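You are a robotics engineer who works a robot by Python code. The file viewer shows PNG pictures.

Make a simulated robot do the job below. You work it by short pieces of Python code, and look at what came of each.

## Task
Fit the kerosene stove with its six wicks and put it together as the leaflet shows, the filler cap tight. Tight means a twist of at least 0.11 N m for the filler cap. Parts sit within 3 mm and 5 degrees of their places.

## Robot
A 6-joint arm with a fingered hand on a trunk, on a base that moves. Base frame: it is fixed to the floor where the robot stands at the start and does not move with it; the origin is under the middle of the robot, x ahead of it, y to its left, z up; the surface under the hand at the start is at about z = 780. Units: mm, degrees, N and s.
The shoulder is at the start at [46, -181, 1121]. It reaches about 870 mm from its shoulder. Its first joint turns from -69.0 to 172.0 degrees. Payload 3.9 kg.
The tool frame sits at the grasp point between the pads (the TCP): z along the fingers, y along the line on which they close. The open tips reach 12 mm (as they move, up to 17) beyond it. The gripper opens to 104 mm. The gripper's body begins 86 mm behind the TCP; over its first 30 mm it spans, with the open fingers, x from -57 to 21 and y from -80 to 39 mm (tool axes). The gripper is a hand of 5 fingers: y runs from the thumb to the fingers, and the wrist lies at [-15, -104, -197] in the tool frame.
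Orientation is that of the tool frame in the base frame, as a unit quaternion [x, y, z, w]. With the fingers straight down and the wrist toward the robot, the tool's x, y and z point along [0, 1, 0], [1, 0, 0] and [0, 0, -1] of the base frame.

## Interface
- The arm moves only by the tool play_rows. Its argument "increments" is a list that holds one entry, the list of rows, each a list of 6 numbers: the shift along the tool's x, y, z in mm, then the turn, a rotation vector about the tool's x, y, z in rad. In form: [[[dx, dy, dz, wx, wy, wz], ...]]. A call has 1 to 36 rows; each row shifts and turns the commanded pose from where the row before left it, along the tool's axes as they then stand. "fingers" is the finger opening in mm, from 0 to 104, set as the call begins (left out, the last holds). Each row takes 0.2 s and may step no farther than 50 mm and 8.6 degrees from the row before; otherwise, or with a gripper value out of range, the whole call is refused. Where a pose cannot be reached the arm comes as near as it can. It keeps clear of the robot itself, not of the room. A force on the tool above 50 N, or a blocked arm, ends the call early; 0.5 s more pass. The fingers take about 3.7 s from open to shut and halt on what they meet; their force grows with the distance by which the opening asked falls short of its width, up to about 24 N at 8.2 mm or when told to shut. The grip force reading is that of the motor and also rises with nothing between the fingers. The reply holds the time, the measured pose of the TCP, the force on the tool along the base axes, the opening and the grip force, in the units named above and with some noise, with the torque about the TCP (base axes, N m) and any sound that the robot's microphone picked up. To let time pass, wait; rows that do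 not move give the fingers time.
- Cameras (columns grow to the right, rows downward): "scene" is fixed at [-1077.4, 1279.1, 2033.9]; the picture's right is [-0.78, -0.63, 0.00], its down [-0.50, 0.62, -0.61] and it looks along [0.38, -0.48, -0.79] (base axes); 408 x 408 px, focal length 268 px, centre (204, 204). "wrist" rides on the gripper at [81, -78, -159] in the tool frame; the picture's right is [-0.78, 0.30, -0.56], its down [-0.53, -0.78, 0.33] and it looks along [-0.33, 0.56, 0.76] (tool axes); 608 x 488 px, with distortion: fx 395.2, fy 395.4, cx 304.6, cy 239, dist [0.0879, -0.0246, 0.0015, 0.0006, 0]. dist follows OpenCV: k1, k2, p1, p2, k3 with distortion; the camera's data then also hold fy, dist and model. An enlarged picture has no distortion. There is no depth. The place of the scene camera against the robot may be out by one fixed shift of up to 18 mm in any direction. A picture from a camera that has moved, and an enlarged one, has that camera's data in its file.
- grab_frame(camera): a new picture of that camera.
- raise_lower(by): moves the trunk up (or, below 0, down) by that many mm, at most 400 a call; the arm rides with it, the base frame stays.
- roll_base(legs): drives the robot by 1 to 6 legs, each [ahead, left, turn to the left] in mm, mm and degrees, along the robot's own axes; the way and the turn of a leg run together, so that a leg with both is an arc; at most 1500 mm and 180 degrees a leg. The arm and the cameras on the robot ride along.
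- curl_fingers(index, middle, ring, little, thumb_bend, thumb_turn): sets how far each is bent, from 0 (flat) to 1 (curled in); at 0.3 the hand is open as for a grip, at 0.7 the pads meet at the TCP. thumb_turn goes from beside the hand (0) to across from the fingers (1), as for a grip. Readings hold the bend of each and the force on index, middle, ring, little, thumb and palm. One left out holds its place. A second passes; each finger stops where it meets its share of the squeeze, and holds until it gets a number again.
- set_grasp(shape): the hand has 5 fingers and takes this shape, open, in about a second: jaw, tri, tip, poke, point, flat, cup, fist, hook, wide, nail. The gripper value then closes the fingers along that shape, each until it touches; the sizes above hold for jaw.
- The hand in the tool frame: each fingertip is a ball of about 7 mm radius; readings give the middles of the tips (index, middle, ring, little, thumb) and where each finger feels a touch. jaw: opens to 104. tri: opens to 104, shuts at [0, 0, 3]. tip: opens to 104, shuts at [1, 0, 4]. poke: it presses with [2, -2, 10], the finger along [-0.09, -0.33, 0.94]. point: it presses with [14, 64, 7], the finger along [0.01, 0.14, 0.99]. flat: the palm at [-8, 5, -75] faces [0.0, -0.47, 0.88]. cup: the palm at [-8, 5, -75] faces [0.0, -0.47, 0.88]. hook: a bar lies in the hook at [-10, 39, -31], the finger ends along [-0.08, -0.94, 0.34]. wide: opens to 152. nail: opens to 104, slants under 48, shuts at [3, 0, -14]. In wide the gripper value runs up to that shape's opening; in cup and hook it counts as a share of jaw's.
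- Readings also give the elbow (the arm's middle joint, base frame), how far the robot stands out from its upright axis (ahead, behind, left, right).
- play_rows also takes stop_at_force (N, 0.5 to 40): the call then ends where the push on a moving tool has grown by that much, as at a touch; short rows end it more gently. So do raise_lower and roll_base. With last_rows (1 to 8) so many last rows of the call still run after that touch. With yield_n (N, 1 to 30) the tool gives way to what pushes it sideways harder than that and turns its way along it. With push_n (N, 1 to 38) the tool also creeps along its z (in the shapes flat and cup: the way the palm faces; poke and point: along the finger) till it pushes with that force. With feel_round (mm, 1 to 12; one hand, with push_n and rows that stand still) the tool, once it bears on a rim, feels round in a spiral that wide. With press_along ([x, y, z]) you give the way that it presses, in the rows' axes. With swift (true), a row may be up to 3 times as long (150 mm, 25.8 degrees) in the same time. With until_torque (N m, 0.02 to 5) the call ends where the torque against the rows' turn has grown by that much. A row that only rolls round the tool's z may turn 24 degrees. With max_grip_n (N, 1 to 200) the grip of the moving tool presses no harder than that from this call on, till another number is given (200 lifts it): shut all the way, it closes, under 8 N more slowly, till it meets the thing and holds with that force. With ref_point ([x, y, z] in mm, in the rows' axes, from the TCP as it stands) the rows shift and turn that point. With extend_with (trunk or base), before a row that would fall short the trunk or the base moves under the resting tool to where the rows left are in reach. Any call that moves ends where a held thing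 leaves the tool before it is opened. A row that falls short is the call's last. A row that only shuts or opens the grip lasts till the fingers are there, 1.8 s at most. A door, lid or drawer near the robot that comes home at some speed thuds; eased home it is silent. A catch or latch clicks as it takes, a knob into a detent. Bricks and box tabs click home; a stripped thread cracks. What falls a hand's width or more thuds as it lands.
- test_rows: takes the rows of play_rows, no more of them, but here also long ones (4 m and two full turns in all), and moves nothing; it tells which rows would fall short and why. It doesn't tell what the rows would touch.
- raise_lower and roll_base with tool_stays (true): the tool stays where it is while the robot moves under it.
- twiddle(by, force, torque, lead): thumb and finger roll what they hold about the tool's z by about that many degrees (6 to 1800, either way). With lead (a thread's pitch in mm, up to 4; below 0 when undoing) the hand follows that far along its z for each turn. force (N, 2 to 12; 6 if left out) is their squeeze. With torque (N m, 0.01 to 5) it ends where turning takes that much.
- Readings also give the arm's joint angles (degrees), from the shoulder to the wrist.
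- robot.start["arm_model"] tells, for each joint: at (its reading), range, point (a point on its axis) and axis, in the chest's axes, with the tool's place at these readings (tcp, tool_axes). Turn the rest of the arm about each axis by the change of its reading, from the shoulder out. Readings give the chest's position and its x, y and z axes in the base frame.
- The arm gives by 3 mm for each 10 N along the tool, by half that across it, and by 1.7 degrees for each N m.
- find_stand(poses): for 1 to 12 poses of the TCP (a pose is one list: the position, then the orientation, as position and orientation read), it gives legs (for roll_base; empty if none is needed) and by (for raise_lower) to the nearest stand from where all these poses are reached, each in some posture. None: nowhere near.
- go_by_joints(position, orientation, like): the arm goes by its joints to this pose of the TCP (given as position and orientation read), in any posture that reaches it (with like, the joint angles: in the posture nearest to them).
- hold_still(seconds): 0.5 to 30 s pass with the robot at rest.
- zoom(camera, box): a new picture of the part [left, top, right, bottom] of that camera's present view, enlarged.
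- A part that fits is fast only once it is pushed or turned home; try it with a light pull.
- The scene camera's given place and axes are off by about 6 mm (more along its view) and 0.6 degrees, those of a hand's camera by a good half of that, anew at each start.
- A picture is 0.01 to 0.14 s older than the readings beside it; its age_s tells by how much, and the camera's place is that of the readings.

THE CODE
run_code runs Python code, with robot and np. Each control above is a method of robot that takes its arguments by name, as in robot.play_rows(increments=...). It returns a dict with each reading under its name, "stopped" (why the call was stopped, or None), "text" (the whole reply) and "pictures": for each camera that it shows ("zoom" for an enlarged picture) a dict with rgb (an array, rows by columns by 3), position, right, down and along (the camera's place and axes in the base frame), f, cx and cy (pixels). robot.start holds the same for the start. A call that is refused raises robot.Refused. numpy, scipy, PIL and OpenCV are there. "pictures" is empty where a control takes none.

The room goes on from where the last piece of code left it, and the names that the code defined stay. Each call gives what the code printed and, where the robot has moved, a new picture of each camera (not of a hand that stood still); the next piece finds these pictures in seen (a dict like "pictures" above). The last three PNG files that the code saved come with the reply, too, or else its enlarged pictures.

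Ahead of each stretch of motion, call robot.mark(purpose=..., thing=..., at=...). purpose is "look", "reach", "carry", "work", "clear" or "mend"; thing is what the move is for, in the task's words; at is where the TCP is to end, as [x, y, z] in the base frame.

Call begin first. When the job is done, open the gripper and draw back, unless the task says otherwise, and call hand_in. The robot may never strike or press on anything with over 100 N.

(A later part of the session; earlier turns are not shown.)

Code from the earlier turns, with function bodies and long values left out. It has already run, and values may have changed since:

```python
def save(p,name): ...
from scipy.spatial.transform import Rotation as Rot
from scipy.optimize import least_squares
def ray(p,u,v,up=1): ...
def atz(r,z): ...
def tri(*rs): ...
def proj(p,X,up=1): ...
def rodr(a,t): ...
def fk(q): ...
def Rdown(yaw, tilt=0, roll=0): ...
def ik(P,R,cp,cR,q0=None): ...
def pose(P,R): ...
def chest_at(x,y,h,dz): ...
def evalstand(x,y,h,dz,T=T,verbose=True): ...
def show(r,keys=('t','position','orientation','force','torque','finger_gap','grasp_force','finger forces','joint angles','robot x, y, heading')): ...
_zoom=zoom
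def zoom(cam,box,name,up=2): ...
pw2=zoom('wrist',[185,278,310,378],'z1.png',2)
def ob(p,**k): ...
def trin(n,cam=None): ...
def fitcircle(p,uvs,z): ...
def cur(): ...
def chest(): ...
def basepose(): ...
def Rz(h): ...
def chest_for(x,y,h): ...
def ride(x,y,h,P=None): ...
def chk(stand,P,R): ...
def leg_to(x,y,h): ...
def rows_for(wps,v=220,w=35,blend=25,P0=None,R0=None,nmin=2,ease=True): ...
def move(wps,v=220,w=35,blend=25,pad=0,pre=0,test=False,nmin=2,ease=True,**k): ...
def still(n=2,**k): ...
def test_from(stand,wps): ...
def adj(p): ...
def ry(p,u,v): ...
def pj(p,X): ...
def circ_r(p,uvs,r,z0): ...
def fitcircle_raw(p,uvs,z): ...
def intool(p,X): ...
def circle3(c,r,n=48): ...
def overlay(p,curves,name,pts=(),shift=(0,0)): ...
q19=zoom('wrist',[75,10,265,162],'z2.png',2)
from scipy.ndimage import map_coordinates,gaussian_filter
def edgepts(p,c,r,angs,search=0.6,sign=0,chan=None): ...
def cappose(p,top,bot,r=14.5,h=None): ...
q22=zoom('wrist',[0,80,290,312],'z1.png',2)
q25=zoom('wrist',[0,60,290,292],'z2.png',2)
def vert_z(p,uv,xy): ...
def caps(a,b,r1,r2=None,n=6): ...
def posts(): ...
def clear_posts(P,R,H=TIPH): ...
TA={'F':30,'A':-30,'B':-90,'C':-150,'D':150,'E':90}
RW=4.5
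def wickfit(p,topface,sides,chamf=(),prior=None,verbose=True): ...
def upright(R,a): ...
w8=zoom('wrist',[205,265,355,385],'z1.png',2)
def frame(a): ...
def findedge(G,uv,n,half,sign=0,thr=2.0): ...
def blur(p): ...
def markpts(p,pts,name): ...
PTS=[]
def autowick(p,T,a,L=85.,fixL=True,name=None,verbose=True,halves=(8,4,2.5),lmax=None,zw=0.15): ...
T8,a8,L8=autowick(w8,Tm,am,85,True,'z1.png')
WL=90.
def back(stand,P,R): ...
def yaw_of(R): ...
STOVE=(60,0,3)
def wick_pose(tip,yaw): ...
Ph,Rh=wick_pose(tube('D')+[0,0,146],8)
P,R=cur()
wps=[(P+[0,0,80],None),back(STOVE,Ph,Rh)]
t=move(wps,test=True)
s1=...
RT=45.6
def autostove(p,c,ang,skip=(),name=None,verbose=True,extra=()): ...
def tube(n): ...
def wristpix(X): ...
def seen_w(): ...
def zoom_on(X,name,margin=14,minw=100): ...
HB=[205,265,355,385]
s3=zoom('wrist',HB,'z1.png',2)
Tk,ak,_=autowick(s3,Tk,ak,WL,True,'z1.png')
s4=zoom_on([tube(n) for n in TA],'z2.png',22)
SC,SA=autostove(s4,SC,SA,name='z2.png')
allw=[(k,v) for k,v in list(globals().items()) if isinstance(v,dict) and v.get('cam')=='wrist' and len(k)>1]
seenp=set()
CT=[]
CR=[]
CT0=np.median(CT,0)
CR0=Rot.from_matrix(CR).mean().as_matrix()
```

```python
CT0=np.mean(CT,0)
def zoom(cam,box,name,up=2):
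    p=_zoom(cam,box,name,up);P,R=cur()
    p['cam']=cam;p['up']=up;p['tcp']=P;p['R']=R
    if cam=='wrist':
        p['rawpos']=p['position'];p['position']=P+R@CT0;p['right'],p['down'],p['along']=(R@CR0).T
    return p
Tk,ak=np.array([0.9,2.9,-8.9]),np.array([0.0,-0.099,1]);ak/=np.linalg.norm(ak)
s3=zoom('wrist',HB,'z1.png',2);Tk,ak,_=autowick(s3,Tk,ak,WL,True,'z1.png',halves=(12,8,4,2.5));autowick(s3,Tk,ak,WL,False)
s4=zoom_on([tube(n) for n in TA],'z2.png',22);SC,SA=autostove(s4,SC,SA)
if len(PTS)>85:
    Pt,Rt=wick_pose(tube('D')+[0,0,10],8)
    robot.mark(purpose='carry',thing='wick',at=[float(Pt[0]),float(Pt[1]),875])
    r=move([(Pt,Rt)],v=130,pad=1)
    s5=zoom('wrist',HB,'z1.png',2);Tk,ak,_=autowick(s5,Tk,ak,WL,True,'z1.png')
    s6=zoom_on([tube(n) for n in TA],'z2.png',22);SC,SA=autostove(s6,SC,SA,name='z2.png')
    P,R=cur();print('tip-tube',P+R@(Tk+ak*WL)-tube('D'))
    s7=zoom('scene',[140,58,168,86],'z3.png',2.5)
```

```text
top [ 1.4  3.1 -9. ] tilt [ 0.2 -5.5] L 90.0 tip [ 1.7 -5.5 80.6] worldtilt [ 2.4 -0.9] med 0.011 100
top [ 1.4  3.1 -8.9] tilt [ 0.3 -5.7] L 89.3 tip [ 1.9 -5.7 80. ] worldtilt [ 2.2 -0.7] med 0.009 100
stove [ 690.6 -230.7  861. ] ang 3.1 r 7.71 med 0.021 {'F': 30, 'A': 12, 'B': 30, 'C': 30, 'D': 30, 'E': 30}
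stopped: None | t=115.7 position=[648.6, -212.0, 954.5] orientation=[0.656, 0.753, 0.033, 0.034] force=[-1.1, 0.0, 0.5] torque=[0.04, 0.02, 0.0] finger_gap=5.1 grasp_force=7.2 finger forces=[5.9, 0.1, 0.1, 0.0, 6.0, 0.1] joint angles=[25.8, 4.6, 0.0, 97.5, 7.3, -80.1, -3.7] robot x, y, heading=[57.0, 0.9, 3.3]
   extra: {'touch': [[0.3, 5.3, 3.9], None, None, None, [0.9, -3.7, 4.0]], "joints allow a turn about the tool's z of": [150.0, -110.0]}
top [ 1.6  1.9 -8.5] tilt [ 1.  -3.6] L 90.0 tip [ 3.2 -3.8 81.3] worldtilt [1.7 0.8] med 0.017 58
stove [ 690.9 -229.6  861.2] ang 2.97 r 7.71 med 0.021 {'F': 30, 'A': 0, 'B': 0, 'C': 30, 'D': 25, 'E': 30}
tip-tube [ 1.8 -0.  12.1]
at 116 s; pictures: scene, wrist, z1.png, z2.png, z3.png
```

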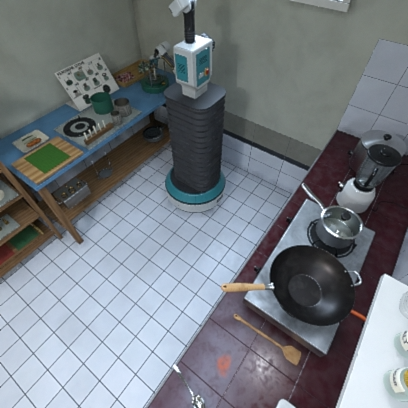

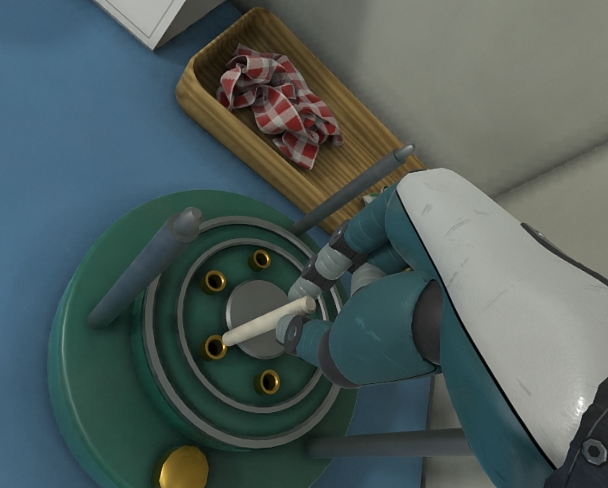

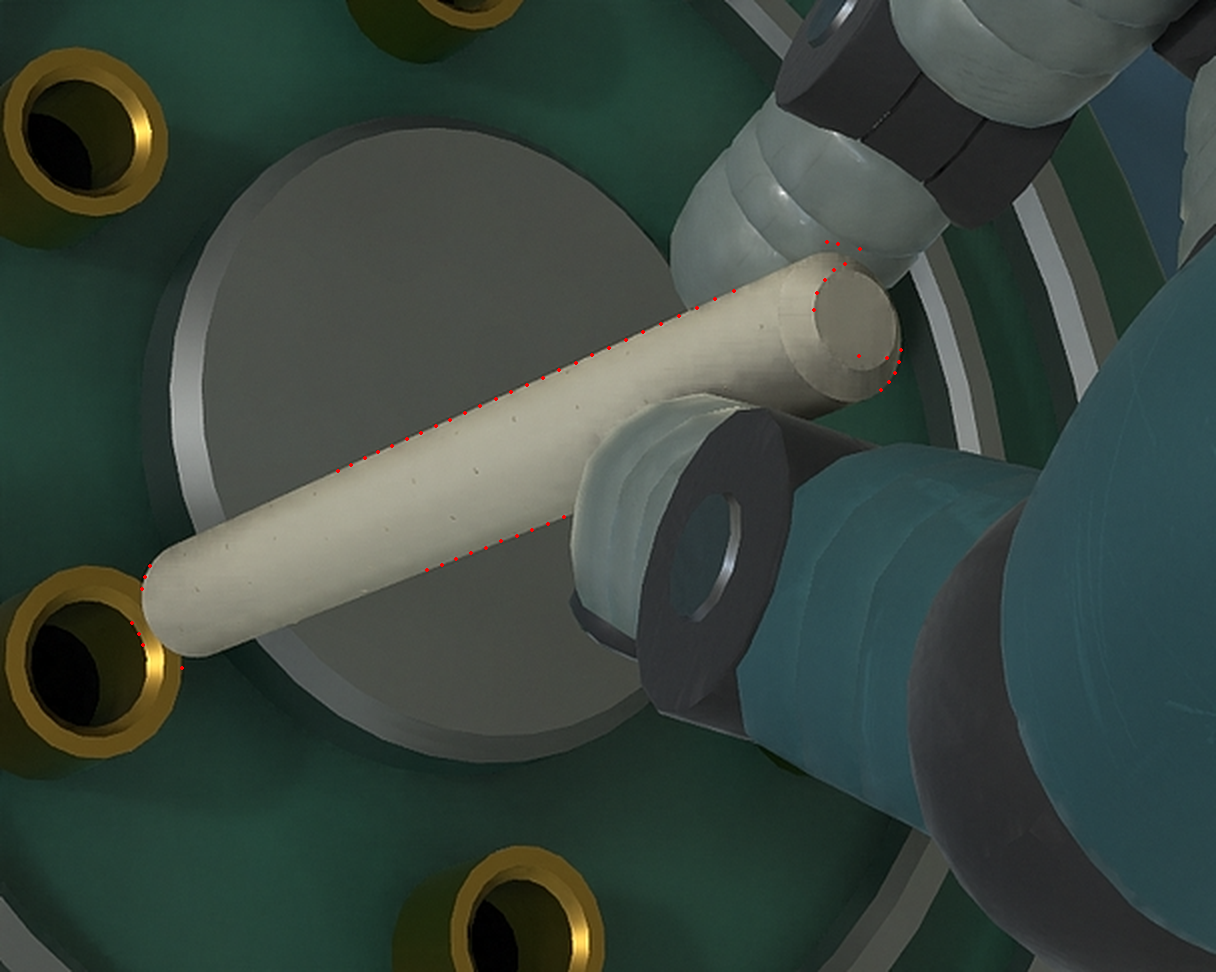

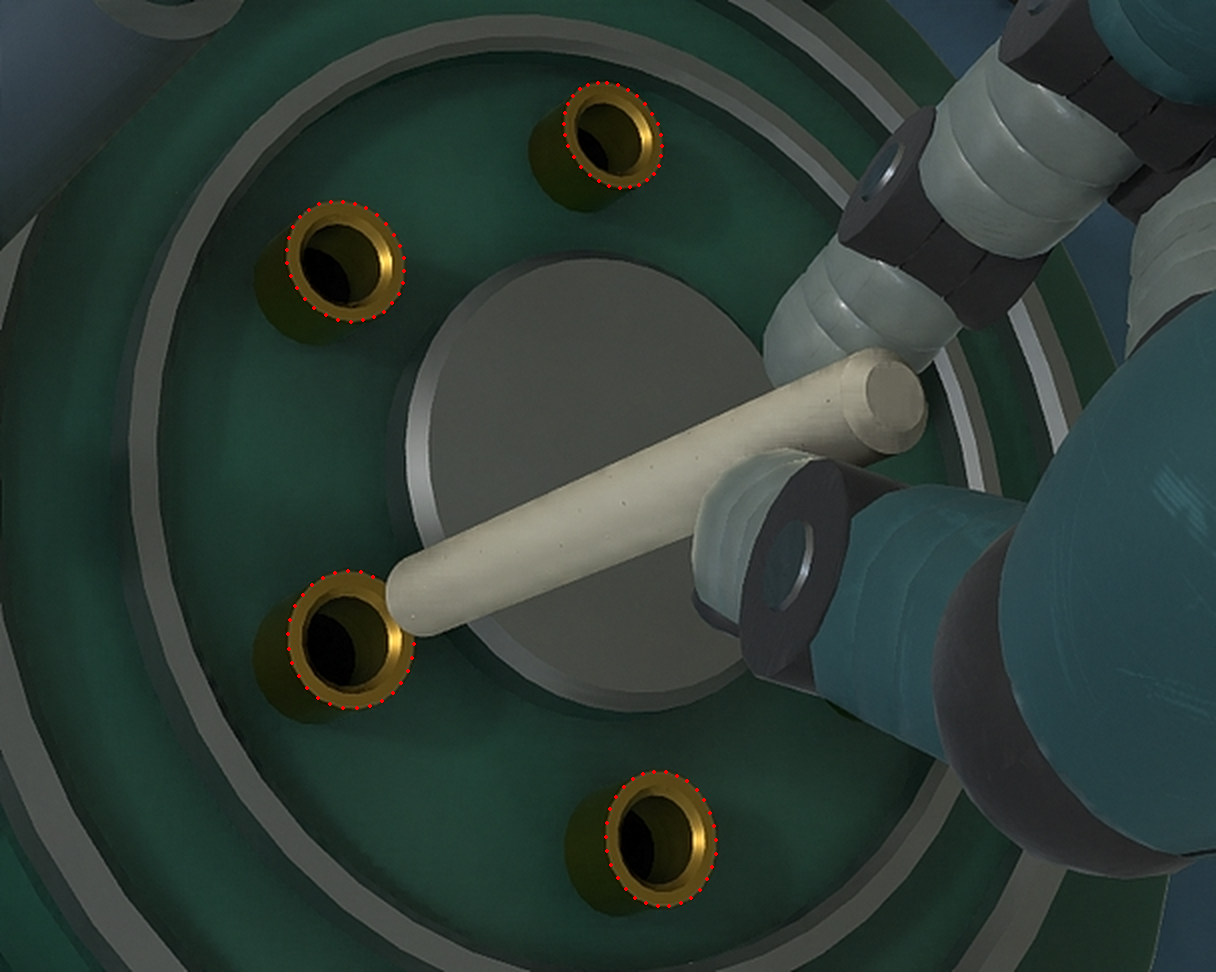

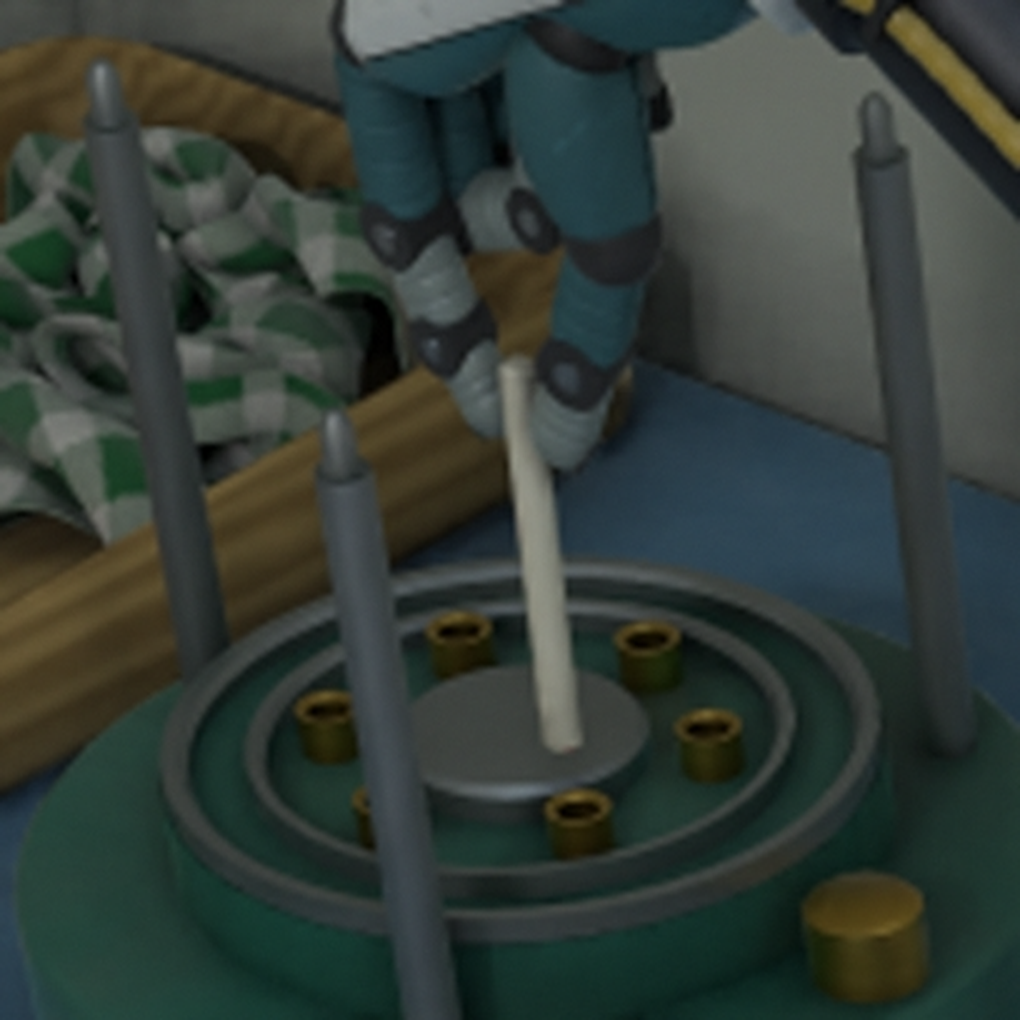

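```python
def coarsewick(p,T,a,L=WL):
    P,R=p['tcp'],p['R'];g=blur(p);up=p['up'];S=g.sum(2)+1
    rb=(g[:,:,0]-g[:,:,2])/S;rg=(g[:,:,0]-g[:,:,1])/S
    def px(X):return pj(p,P+np.atleast_2d(X)@R.T)/up
    u=px(np.array([T+a*l for l in range(20,60,2)]));ref=np.median(g[u[:,1].astype(int),u[:,0].astype(int)],0);rb0=(ref[0]-ref[2])/ref.sum()
    m=((rb>rb0-0.028)&(rb<rb0+0.05)&(np.abs(rg)<0.025)&(S>0.62*ref.sum())).astype(float);m=gaussian_filter(m,1.5)
    cam=R.T@(adj(p)['position']-P);best=(-1e9,)
    def score(T,B):
        a=(B-T)/np.linalg.norm(B-T);n=np.cross(a,cam-T);n/=np.linalg.norm(n);k=np.cross(n,a)
        ls=np.arange(4,L-2,4.)[:,None];an=np.radians(np.arange(-80,81,8))[:,None];dv=np.cos(an)*k+np.sin(an)*n
        sc=0
        for r,sg in ((RW-.7,1),(RW+.7,-1)):
            uv=px(np.vstack([T+a*ls+r*n,T+a*ls-r*n,T+a*(L-1.5)+r*dv,T+a*1.5-r*dv[::2]]));sc+=sg*map_coordinates(m,[uv[:,1]-.5,uv[:,0]-.5],order=1).sum()
        return sc
    B=T+a*L
    for rngB,stB,rngT,stT in ((10,1.,3,.5),(1.5,.3,1,.25)):
        B=max(([B+[x,y,0] for x in np.arange(-rngB,rngB+.01,stB) for y in np.arange(-rngB,rngB+.01,stB)]),key=lambda b:score(T,b))
        T=max(([T+[x,y,0] for x in np.arange(-rngT,rngT+.01,stT) for y in np.arange(-rngT,rngT+.01,stT)]),key=lambda t:score(t,B))
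    return T,(B-T)/np.linalg.norm(B-T)
def look_wick(name='z1.png'):
    global Tk,ak
    p=zoom('wrist',HB,name,2);T,a=coarsewick(p,Tk,ak);best=None
    for dz in (0,-1.5,1.5,-3,3):
        r_=autowick(p,T+a*dz,a,WL,True,None,False,halves=(6,4,2.5),zw=0.08);n=len(PTS)
        if best is None or n>best[0]:best=(n,r_)
        if n>=97:break
    Tk,ak,_=autowick(p,best[1][0],best[1][1],WL,True,name,halves=(4,2.5),zw=0.08);return len(PTS)>=88
def look_stove(name='z2.png',skip=()):
    global SC,SA
    p=zoom_on([tube(n) for n in TA],name,22);SC,SA=autostove(p,SC,SA,skip,name=name);return p
print(look_wick())
P,R=cur();print('tip-tube',P+R@(Tk+ak*WL)-tube('D'))
def scene_check(n,name='z3.png'):
    P,R=cur();p=zoom('scene',[140,58,168,86],name,2.5)
    overlay(p,[circle3(tube(k),7.7) for k in TA]+[circle3(P+R@(Tk+ak*(WL-1.5)),4.5),circle3(P+R@(Tk+ak*1.5),4.5)],name)
scene_check('D')
```

```text
top [ 1.5  2.  -8.3] tilt [ 0.5 -3. ] L 90.0 tip [ 2.3 -2.8 81.6] worldtilt [2.4 0.4] med 0.012 98
True
tip-tube [ 3.  -0.8 11.8]
at 116 s; pictures: z1.png, z3.png
```

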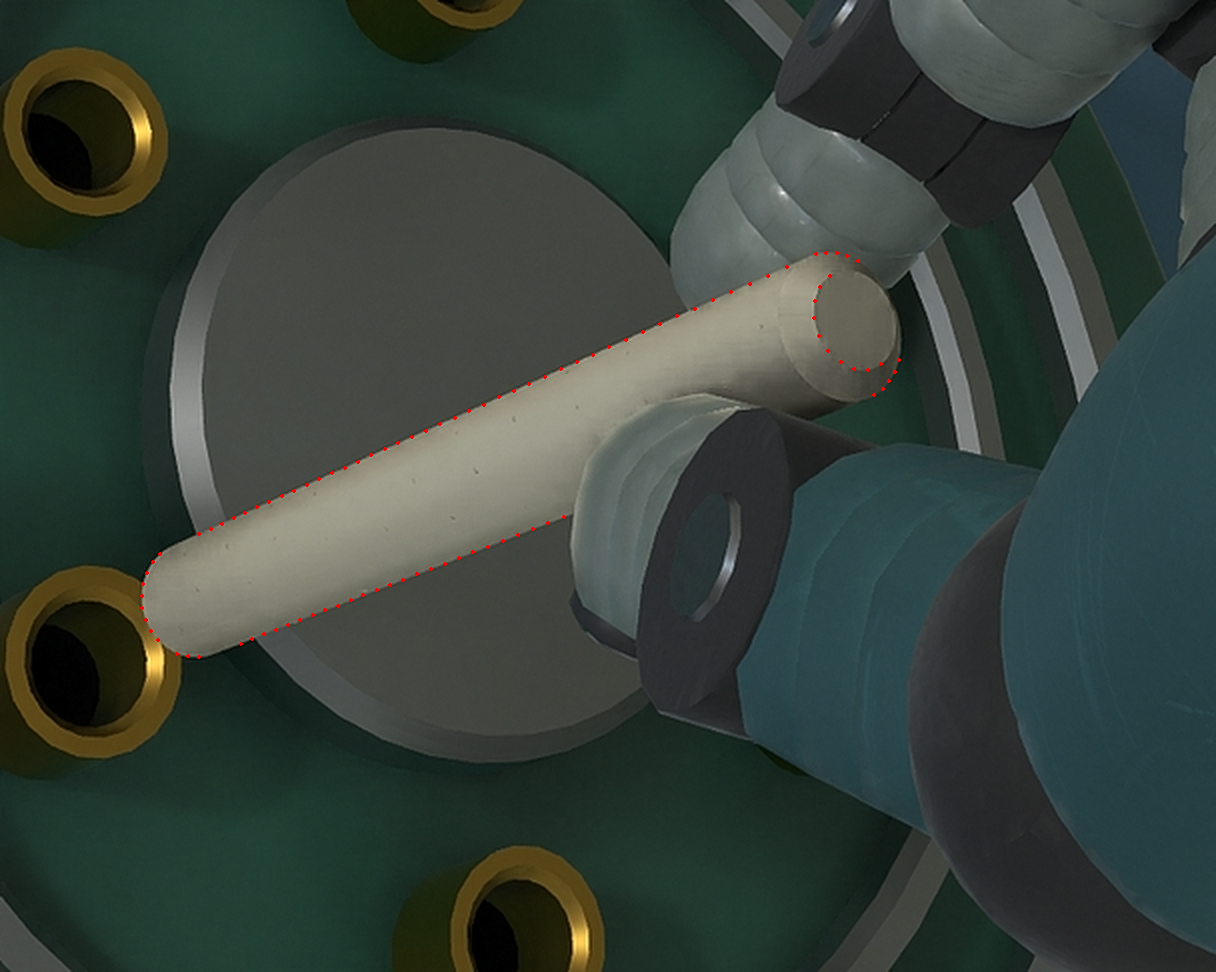

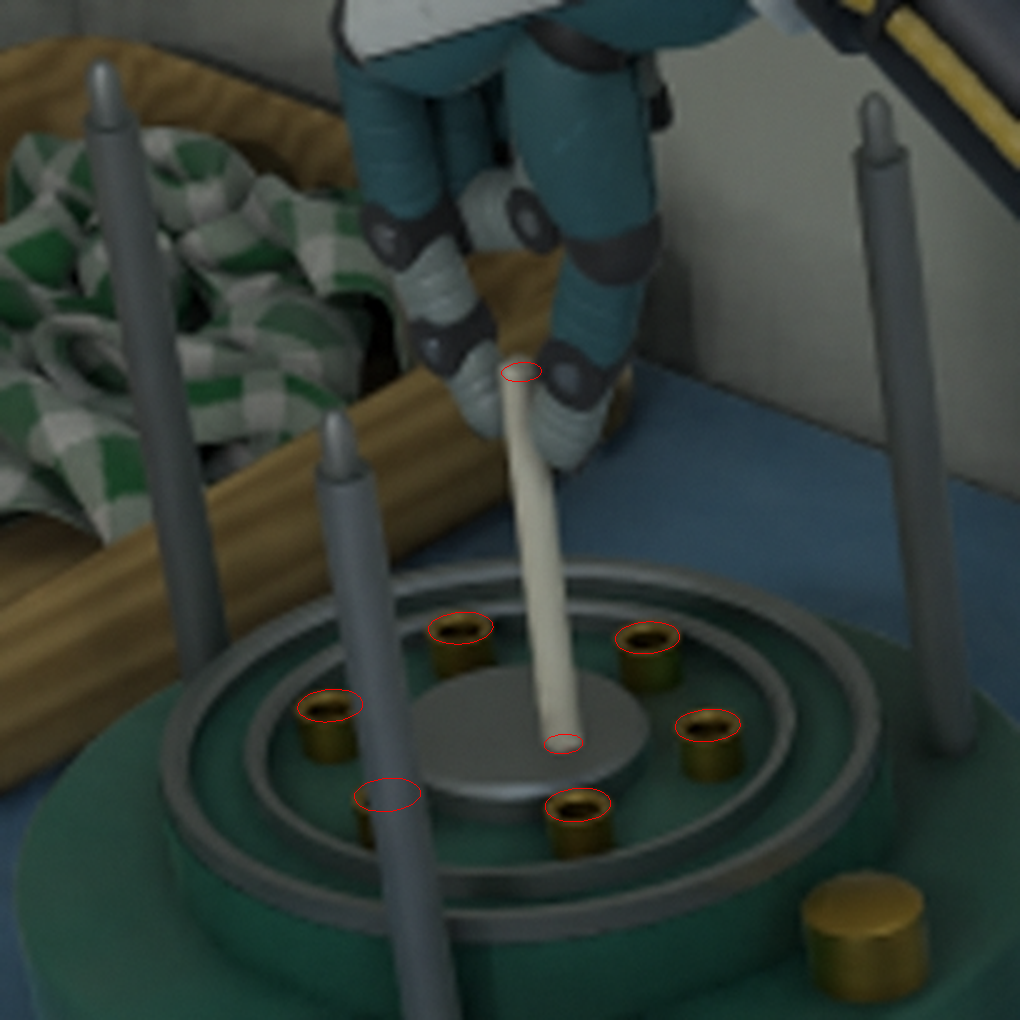

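```python
P1_,R1_=wick_pose(tube('D')+[0,0,4],8)
r=move([(P1_,R1_),(P1_-[0,0,22],None)],v=18,w=6,blend=1,stop_at_force=2.5)
s8=zoom('wrist',HB,'z1.png',2);look_stove(skip='AB');scene_check('D')
```

```text
stopped: None | t=118.0 position=[649.5, -211.1, 924.2] orientation=[0.656, 0.754, 0.021, 0.021] force=[0.1, 0.5, -0.3] torque=[0.02, 0.03, -0.02] finger_gap=5.1 grasp_force=7.3 finger forces=[6.0, 0.0, 0.1, 0.0, 6.0, 0.0] joint angles=[25.4, 3.8, 0.0, 92.9, 6.5, -77.2, -4.3] robot x, y, heading=[57.1, 0.9, 3.3]
   extra: {'touch': [[1.6, 5.8, 3.3], None, None, None, [1.3, -4.0, 3.9]], "joints allow a turn about the tool's z of": [140.0, -100.0]}
stove [ 690.7 -230.6  860.1] ang 3.0 r 7.71 med 0.033 {'F': 30, 'C': 30, 'D': 23, 'E': 30}
at 118 s; pictures: scene, wrist, z1.png, z2.png, z3.png
```

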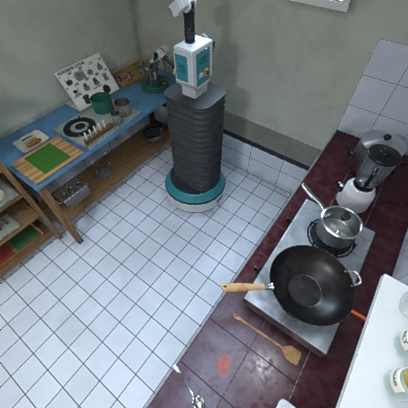

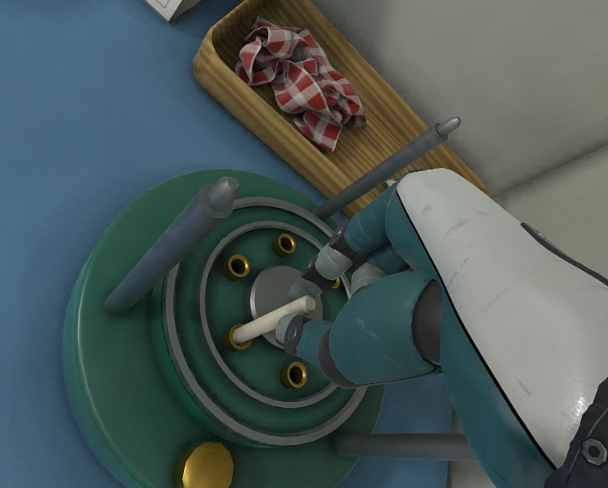

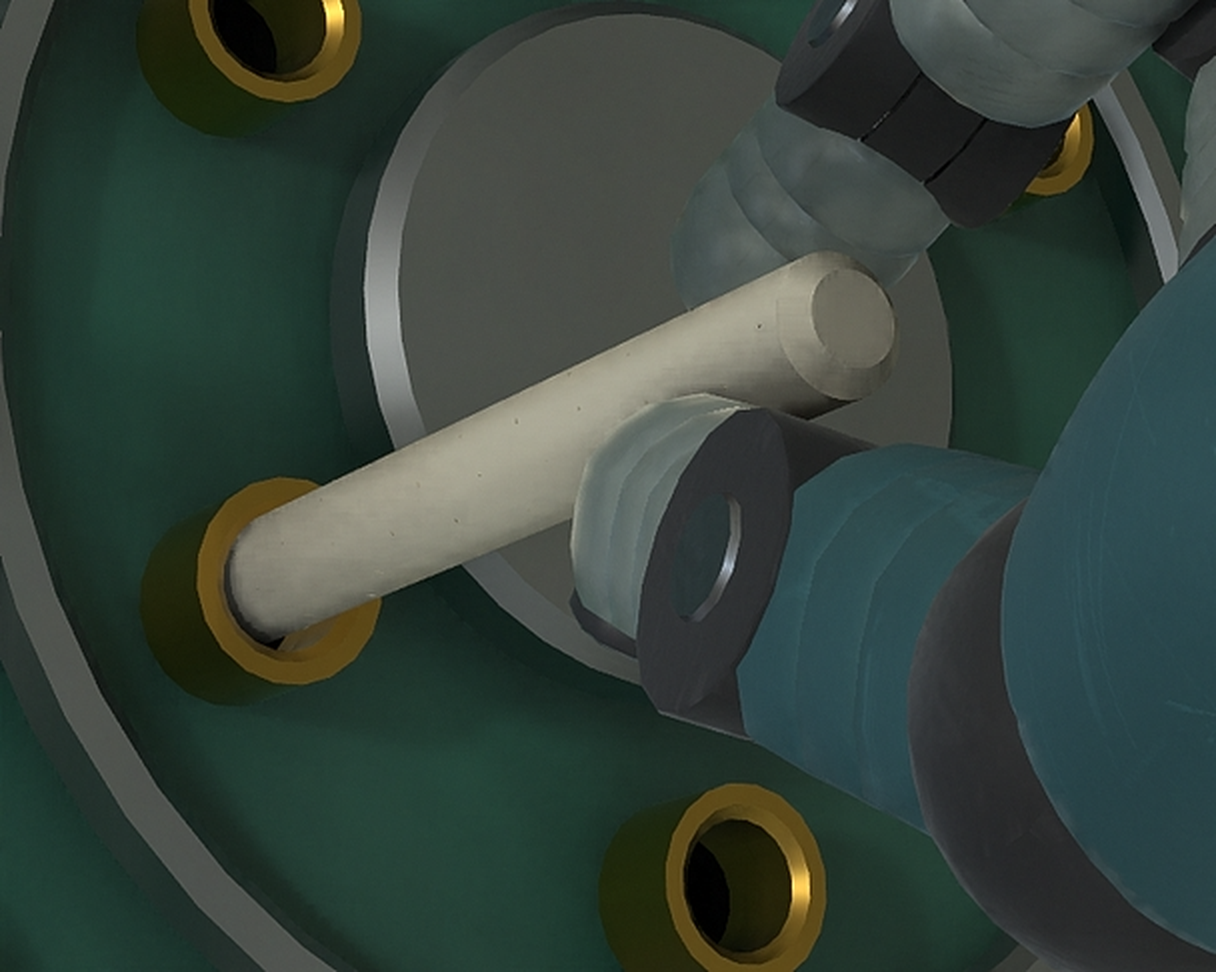

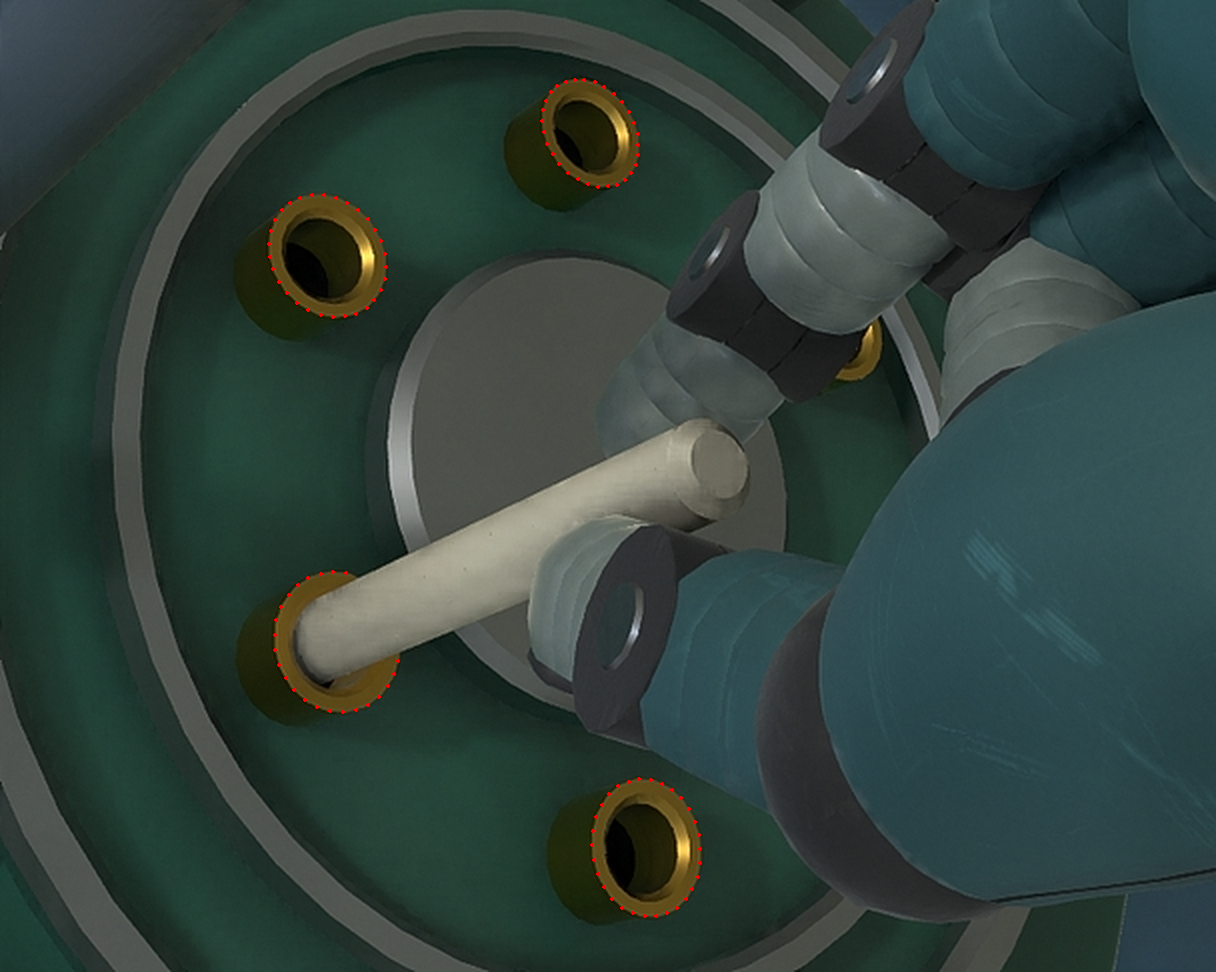

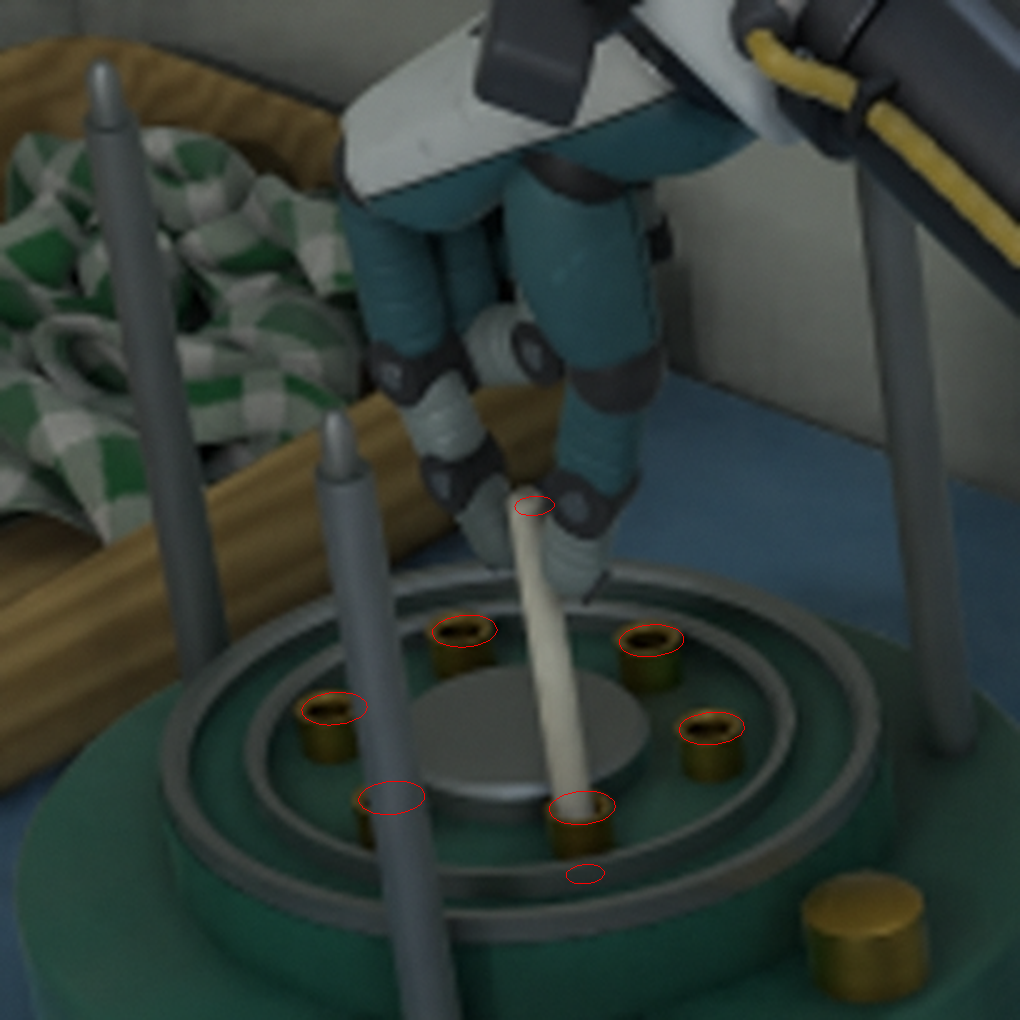

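```python
P,R=cur();d=tube('D')-(P+R@(Tk+ak*12));d[2]=0;print(d)
robot.mark(purpose='work',thing='wick',at=[float(P[0]),float(P[1]),875])
r=move([(P+d+[0,0,-6],None),(np.r_[(P+d)[:2],SC[2]+14],None)],v=24,blend=1,stop_at_force=3)
s9=zoom('wrist',HB,'z1.png',2);s10=zoom('scene',[140,58,168,86],'z3.png',2.5)
```

```text
[-0.8 -0.6  0. ]
stopped: None | t=121.2 position=[647.0, -211.2, 874.0] orientation=[0.656, 0.755, 0.02, 0.022] force=[1.3, 0.1, 0.9] torque=[-0.01, -0.04, 0.0] finger_gap=5.6 grasp_force=7.1 finger forces=[7.2, 0.1, 0.0, 0.0, 5.0, 0.1] joint angles=[22.3, 3.6, 0.0, 87.8, 6.6, -69.0, -5.0] robot x, y, heading=[57.1, 0.9, 3.3]
   extra: {'touch': [[1.4, 5.7, 4.1], None, None, None, [1.0, -2.9, 3.4]], "joints allow a turn about the tool's z of": [130.0, -90.0]}
at 121 s; pictures: scene, wrist, z1.png, z3.png
```

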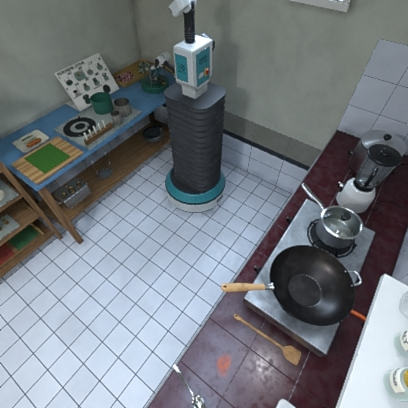

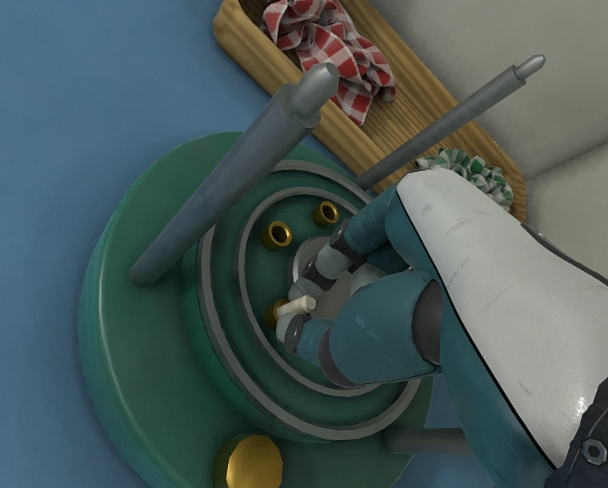

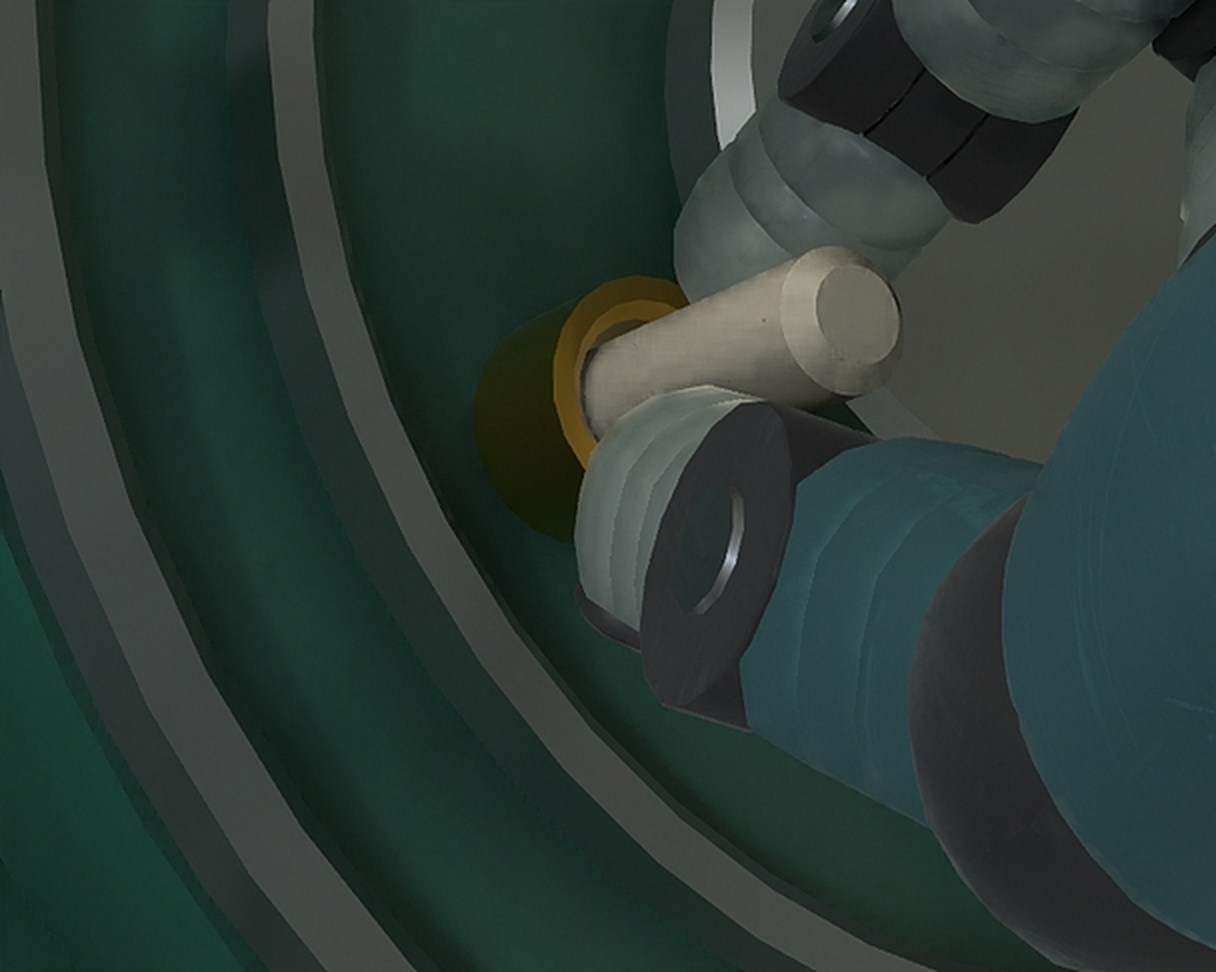

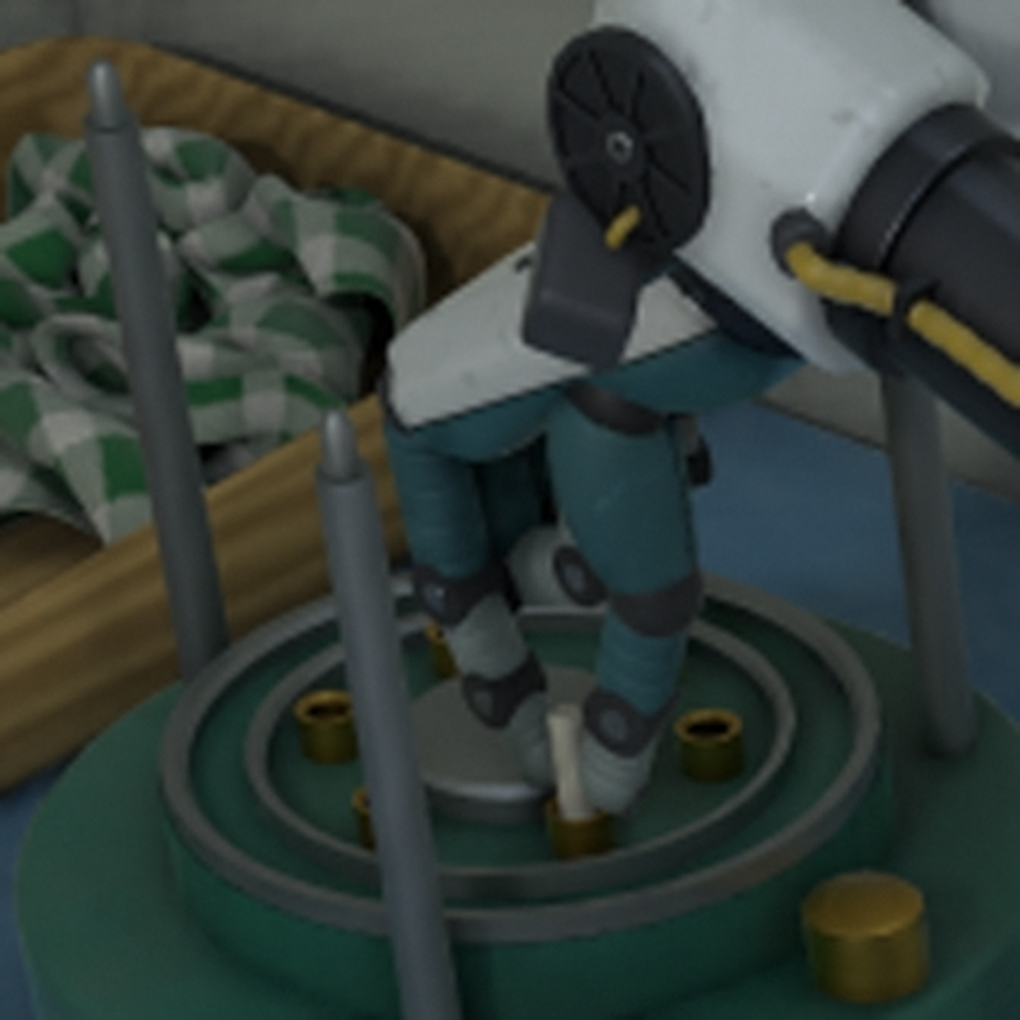

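```python
robot.mark(purpose='clear',thing='wick',at=[648,-211,1015])
P,R=cur()
r=move([(P+[1,0,45],None)],v=90,pre=3,fingers=22)
s11=zoom('wrist',HB,'z1.png',2);s12=zoom('scene',[140,58,168,86],'z3.png',2.5);s13=look_stove(skip='AB')
```

```text
stopped: None | t=123.9 position=[648.4, -211.2, 919.1] orientation=[0.655, 0.755, 0.021, 0.021] force=[-1.0, 0.1, -0.4] torque=[0.02, -0.02, 0.03] finger_gap=21.6 grasp_force=0.1 finger forces=[0.0, 0.0, 0.1, 0.0, 0.0, 0.0] joint angles=[24.7, 3.9, 0.0, 92.7, 6.6, -76.4, -4.3] robot x, y, heading=[57.1, 0.9, 3.3]
   extra: {"joints allow a turn about the tool's z of": [130.0, -100.0]}
stove [ 691.  -229.6  861.5] ang 3.21 r 7.71 med 0.021 {'F': 30, 'C': 0, 'D': 23, 'E': 30}
at 124 s; pictures: scene, wrist, z1.png, z3.png, z2.png
```

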